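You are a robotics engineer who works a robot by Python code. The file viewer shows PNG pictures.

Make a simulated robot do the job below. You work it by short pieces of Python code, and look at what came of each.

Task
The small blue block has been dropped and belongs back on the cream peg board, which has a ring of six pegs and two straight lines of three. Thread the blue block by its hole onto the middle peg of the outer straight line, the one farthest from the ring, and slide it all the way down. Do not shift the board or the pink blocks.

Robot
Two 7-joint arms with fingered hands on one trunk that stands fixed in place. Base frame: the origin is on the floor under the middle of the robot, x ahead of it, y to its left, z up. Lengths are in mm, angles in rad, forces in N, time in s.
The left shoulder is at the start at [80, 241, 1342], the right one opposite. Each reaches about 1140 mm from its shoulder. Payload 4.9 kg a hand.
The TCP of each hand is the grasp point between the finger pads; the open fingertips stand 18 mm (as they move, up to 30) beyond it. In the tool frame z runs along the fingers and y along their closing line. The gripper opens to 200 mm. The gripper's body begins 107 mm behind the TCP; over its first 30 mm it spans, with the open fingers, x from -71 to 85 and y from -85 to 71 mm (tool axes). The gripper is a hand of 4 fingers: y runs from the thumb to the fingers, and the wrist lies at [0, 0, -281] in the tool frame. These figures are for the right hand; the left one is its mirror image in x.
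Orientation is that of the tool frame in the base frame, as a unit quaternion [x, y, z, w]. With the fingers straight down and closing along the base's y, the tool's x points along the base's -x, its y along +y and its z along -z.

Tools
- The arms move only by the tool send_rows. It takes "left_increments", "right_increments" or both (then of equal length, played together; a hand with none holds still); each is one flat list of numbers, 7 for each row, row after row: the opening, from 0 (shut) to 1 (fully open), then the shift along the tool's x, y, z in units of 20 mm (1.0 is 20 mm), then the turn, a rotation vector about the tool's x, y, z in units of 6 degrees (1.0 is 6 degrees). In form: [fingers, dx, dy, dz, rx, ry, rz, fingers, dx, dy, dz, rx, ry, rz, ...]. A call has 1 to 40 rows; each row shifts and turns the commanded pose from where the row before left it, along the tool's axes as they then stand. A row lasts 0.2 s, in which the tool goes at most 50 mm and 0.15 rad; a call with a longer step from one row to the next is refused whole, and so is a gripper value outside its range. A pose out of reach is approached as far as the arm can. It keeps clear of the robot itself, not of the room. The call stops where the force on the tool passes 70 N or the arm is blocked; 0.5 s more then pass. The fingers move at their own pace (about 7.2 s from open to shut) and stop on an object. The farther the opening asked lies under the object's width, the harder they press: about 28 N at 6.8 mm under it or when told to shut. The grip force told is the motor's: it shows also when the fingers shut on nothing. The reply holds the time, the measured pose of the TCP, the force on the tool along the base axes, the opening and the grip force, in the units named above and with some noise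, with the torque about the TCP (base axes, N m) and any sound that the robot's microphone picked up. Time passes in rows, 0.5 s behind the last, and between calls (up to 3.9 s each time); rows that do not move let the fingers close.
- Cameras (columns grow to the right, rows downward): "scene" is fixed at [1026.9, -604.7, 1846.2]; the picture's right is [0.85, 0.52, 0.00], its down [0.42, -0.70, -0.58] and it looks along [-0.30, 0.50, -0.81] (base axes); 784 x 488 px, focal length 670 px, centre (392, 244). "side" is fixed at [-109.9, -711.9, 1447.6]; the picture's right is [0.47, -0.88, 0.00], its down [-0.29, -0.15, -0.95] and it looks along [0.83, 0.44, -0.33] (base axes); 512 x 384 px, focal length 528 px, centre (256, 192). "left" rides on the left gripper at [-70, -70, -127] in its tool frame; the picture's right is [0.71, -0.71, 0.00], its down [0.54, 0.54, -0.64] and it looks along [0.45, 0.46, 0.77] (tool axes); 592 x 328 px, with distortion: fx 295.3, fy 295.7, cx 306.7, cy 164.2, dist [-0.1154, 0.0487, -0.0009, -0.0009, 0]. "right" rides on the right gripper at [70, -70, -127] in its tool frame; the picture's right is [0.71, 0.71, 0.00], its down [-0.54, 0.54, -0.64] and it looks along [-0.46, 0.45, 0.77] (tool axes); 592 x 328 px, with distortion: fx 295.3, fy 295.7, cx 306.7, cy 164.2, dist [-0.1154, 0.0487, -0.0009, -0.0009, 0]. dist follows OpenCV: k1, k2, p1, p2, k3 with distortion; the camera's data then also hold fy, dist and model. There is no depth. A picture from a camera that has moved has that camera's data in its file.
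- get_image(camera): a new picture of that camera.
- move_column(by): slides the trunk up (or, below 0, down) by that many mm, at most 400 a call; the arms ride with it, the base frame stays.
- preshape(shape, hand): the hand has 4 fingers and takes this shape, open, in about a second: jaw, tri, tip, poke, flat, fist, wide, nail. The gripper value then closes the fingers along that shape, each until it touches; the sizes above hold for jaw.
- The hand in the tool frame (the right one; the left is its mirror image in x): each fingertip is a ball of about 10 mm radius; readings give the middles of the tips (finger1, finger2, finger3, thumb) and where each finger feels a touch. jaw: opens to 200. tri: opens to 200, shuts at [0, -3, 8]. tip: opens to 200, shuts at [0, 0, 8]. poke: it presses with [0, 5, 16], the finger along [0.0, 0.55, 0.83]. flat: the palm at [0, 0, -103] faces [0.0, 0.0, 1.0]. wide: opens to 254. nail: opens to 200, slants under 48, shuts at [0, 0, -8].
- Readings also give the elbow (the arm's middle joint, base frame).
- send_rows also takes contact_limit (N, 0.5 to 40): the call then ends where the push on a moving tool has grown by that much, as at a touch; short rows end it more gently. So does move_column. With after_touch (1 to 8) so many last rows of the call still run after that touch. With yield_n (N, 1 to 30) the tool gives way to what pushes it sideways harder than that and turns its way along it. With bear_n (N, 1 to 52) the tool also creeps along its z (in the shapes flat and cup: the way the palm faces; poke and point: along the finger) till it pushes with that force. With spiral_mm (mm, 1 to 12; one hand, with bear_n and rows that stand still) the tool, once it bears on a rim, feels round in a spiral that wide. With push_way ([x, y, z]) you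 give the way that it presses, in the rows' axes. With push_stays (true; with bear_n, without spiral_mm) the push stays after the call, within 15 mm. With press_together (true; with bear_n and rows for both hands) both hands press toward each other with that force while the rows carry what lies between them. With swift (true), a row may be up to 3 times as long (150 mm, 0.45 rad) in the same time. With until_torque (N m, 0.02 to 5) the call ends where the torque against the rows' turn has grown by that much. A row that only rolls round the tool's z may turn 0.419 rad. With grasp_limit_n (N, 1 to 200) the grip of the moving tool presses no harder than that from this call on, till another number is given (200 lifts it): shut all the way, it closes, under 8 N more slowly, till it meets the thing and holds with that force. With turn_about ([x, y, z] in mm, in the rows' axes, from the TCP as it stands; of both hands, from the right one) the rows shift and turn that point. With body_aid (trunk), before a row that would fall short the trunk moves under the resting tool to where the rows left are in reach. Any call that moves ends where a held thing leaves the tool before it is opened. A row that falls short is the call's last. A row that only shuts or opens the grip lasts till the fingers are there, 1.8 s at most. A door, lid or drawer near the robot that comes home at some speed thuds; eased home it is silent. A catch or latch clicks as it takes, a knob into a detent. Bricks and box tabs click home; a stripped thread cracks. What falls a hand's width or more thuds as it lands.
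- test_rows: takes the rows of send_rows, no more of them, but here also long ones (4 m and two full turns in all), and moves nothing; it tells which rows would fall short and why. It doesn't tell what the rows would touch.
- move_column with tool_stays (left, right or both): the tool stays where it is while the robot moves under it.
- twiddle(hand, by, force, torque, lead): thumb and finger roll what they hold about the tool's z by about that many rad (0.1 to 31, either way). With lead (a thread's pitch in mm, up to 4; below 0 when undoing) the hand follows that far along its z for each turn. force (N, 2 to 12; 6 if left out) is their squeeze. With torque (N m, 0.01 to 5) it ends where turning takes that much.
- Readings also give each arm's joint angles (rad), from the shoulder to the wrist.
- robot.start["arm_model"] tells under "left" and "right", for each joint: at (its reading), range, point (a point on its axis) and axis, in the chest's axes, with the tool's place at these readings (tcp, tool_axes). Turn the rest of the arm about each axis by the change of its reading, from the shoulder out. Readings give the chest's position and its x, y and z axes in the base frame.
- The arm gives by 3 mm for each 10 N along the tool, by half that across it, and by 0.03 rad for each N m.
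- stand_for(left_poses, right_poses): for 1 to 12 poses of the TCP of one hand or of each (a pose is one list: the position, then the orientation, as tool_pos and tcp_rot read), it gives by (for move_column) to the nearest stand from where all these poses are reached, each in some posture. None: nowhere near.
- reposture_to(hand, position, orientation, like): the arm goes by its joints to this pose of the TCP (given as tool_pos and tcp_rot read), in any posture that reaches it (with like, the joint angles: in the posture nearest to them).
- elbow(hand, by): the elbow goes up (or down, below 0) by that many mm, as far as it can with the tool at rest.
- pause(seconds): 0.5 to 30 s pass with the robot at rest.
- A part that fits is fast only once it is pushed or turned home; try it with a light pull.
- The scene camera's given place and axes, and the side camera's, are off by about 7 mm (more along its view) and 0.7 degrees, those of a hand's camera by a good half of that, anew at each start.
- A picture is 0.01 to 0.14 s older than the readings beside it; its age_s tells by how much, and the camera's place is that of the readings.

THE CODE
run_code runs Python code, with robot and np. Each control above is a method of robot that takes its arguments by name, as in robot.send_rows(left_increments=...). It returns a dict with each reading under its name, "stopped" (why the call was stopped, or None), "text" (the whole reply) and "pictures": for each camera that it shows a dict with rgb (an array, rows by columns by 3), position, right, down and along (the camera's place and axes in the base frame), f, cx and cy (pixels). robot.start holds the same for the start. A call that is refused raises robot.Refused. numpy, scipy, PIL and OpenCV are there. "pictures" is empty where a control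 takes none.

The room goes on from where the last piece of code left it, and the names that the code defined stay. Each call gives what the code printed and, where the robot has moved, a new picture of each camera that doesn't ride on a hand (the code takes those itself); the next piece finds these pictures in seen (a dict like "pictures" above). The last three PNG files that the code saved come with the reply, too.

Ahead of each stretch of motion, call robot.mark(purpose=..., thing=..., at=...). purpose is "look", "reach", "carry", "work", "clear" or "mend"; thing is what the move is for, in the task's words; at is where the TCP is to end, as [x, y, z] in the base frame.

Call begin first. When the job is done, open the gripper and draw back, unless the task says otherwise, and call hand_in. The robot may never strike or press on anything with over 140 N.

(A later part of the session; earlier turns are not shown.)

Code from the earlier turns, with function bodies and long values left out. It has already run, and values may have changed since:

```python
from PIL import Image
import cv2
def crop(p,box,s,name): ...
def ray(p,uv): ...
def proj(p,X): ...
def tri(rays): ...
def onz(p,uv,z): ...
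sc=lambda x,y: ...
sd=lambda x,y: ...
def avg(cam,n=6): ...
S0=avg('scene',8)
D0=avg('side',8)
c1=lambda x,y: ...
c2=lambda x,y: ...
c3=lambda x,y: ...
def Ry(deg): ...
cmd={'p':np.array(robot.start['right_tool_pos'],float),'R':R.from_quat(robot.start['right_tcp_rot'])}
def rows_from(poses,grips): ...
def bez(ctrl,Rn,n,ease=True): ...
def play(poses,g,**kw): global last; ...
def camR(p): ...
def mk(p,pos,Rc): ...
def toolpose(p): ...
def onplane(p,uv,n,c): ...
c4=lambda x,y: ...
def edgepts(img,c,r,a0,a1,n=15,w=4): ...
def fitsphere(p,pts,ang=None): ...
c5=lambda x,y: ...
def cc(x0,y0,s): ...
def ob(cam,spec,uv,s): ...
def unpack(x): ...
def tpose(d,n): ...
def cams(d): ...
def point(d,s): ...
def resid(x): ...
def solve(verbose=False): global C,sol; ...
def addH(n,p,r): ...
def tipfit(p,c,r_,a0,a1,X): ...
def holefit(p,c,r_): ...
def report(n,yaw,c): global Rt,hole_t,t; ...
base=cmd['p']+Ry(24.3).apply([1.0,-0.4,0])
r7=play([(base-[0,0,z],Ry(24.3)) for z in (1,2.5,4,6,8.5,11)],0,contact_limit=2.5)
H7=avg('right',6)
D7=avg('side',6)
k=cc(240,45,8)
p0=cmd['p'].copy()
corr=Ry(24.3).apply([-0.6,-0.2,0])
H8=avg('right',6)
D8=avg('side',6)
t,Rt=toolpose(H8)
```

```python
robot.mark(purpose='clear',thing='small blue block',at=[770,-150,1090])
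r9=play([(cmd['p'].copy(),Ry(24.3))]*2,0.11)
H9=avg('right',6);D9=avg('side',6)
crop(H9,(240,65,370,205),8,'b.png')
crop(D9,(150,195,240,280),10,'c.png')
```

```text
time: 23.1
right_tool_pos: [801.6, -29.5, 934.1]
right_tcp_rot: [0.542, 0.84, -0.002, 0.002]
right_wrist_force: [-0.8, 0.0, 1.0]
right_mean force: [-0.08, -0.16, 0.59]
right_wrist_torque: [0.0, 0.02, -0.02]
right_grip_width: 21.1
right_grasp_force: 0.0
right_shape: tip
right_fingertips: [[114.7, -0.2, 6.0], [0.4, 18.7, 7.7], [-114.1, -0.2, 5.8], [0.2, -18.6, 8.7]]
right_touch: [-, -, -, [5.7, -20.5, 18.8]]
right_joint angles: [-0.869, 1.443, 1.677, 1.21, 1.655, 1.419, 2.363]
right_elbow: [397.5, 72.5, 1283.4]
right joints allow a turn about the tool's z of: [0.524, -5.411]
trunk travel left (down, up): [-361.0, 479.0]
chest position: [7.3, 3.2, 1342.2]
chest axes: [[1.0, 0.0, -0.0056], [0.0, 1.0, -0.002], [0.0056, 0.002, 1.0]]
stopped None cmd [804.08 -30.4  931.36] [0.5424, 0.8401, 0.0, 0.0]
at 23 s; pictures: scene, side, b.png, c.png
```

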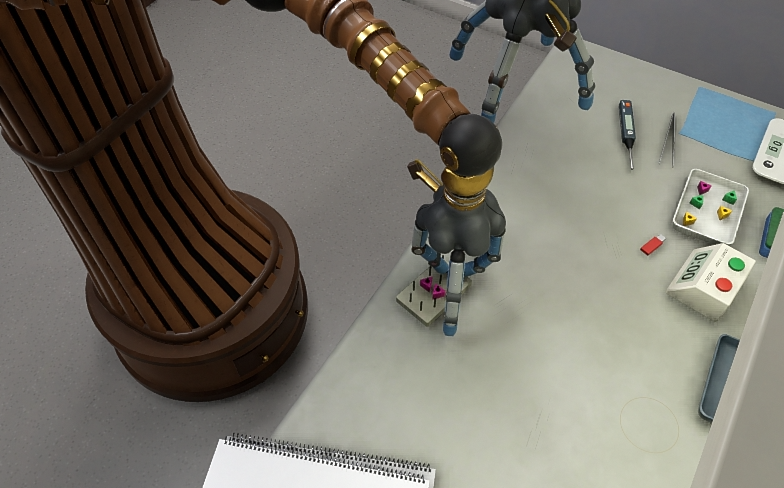

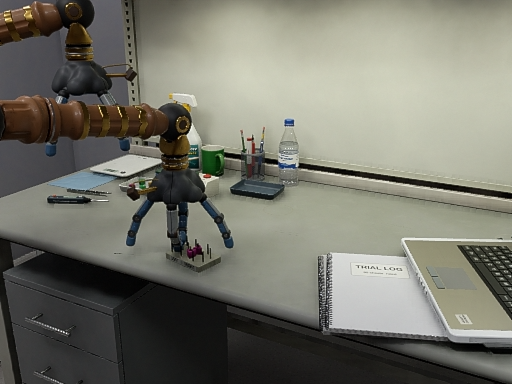

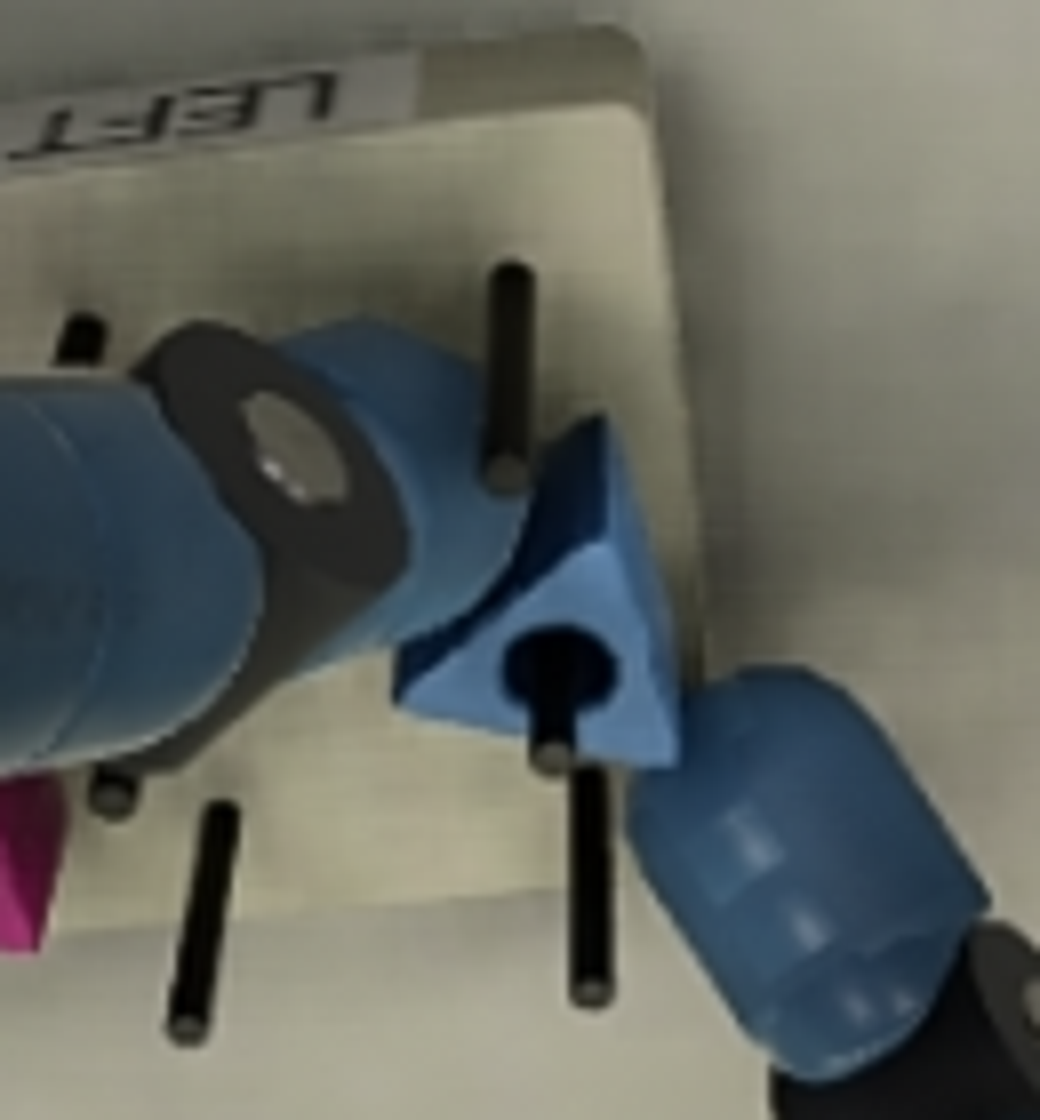

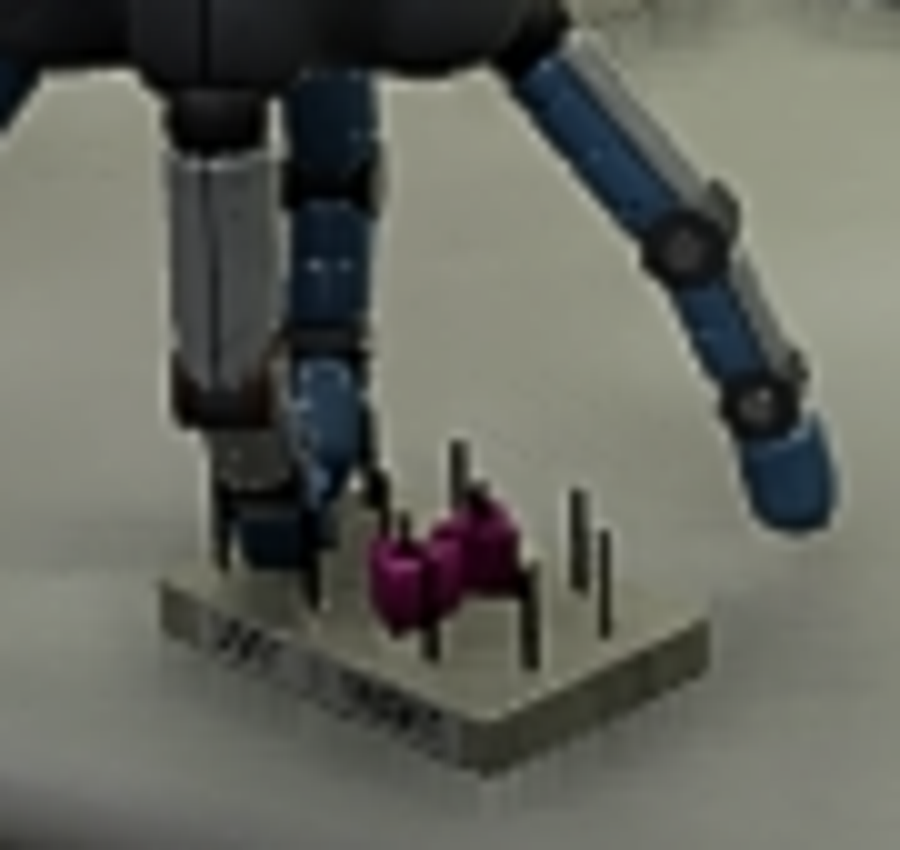

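```python
robot.mark(purpose='clear',thing='small blue block',at=[750,-130,1085])
p0=cmd['p'].copy();Rr=Ry(24.3)
up=[(p0+[0,0,z],Rr) for z in (3,9,18,30,44)]
a,b,c=p0+[0,0,44],p0+[0,0,120],np.array([750,-130,1085.])
ss=[1-(1-i/11)**1.4 for i in range(1,12)]
back=[((1-s)**2*a+2*s*(1-s)*b+s*s*c,Rr) for s in ss]
r10=play(up+back,[0.11]*5+[1.0]*11)
HA=avg('right',6);DA=avg('side',8);SA=avg('scene',8)
Image.fromarray(HA['rgb']).resize((1184,656),Image.BICUBIC).save('a.png')
def pair(p,q,box,s,name):
    A=[Image.fromarray(x['rgb']).crop(box) for x in(p,q)];w,h_=A[0].width*s,A[0].height*s
    im=Image.new('RGB',(2*w,h_))
    for i,x in enumerate(A): im.paste(x.resize((w,h_),Image.BICUBIC),(i*w,0))
    im.save(name)
pair(S0,SA,(392,248,478,330),8,'b.png');pair(D0,DA,(160,228,230,280),10,'c.png')
for n_,p,q,box in(('scene',S0,SA,(394,284,450,328)),('side',D0,DA,(186,250,226,276))):
    g=[(x['f32'][box[1]:box[3],box[0]:box[2]]@[.3,.59,.11]).astype(np.float32) for x in(p,q)]
    print(n_,cv2.findTransformECC(g[0],g[1],np.eye(2,3,dtype=np.float32),cv2.MOTION_EUCLIDEAN)[1].round(3).tolist())
```

```text
time: 26.8
right_tool_pos: [749.0, -130.9, 1087.1]
right_tcp_rot: [0.542, 0.84, -0.001, 0.002]
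right_wrist_force: [-0.3, 0.6, 1.0]
right_wrist_torque: [-0.01, 0.0, 0.01]
right_grip_width: 198.3
right_grasp_force: 0.1
right_shape: tip
right_fingertips: [[145.9, -0.2, -13.2], [0.3, 109.6, 8.4], [-145.7, 0.1, -13.6], [0.1, -109.6, 7.8]]
right_joint angles: [-0.909, 1.627, 1.566, 1.56, 1.518, 1.567, 2.065]
right_elbow: [386.3, 83.2, 1367.8]
right joints allow a turn about the tool's z of: [0.873, -5.061]
trunk travel left (down, up): [-361.0, 479.0]
chest position: [7.1, 2.9, 1342.2]
chest axes: [[1.0, 0.0, -0.0055], [0.0, 1.0, -0.0017], [0.0055, 0.0017, 1.0]]
stopped None cmd [ 750. -130. 1085.] [0.5424, 0.8401, 0.0, 0.0]
scene [[1.0, 0.0, -0.05299999937415123], [-0.0, 1.0, -0.00800000037997961]]
side [[1.0, -0.0010000000474974513, 0.05000000074505806], [0.0010000000474974513, 1.0, 0.028999999165534973]]
at 27 s; pictures: scene, side, a.png, b.png, c.png
```

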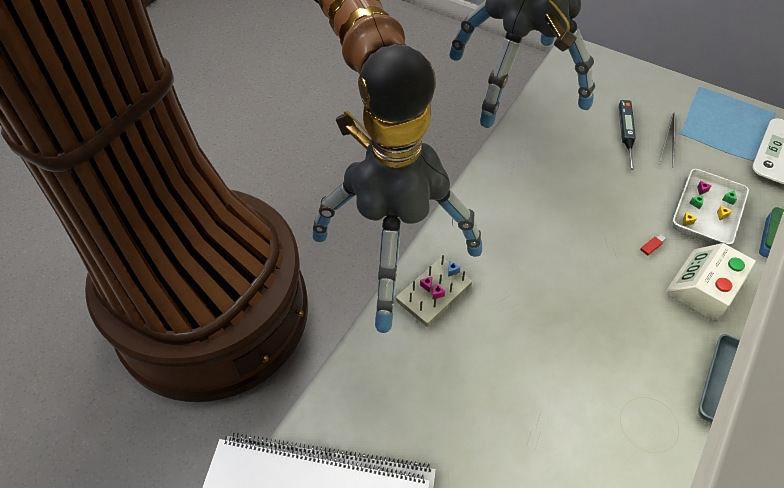

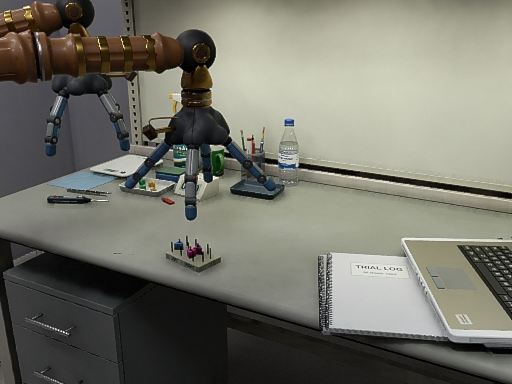

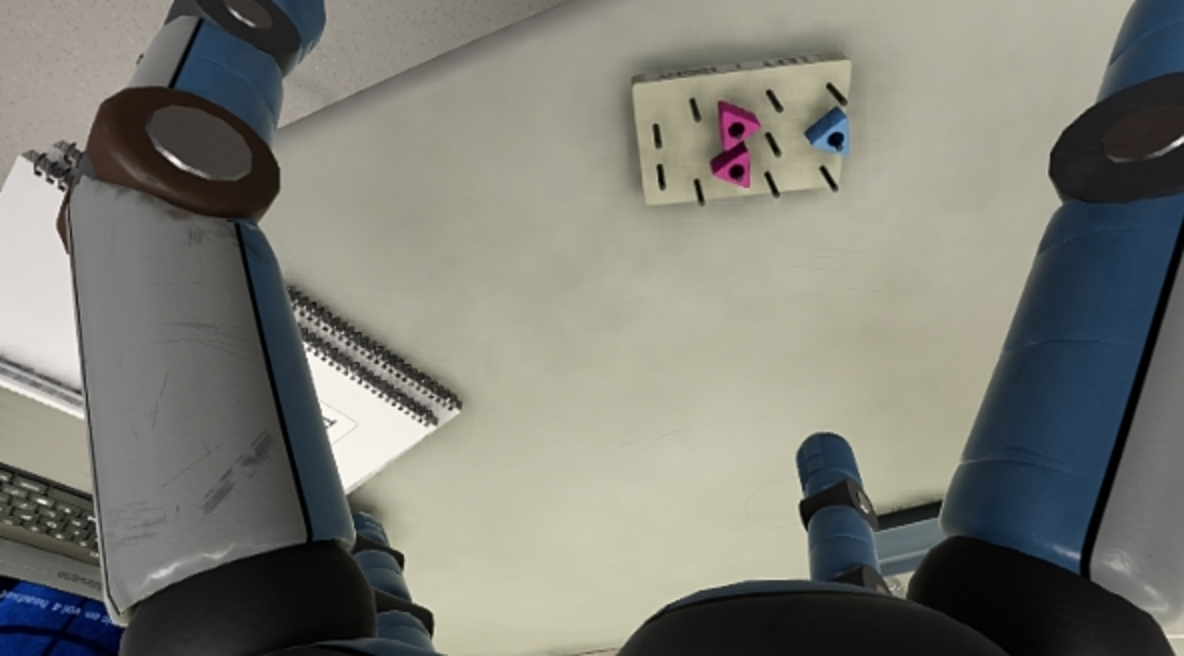

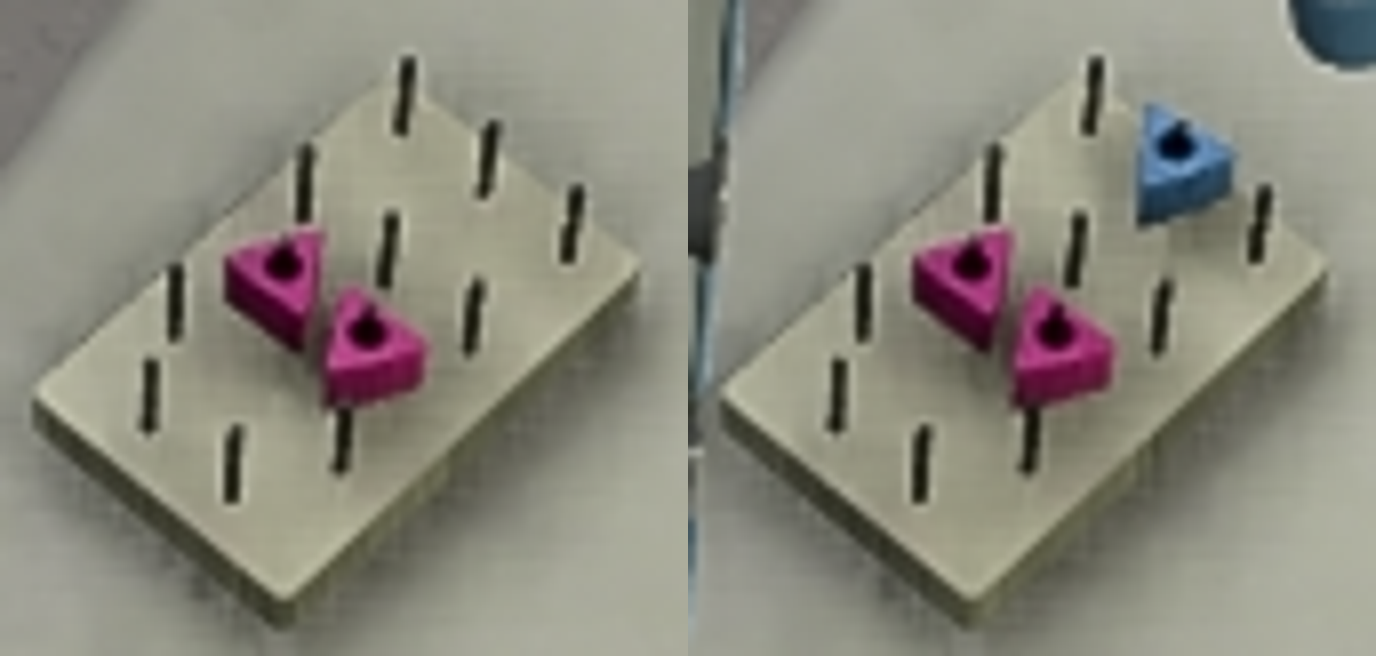

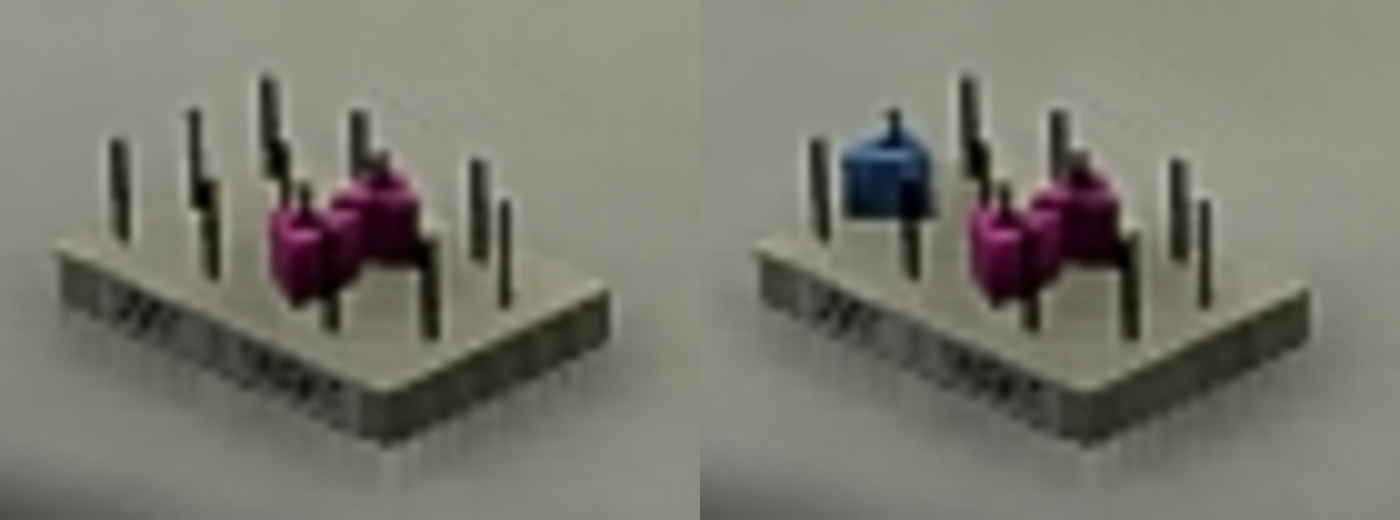

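Request:
hand_in()

```text
Handed in.
```

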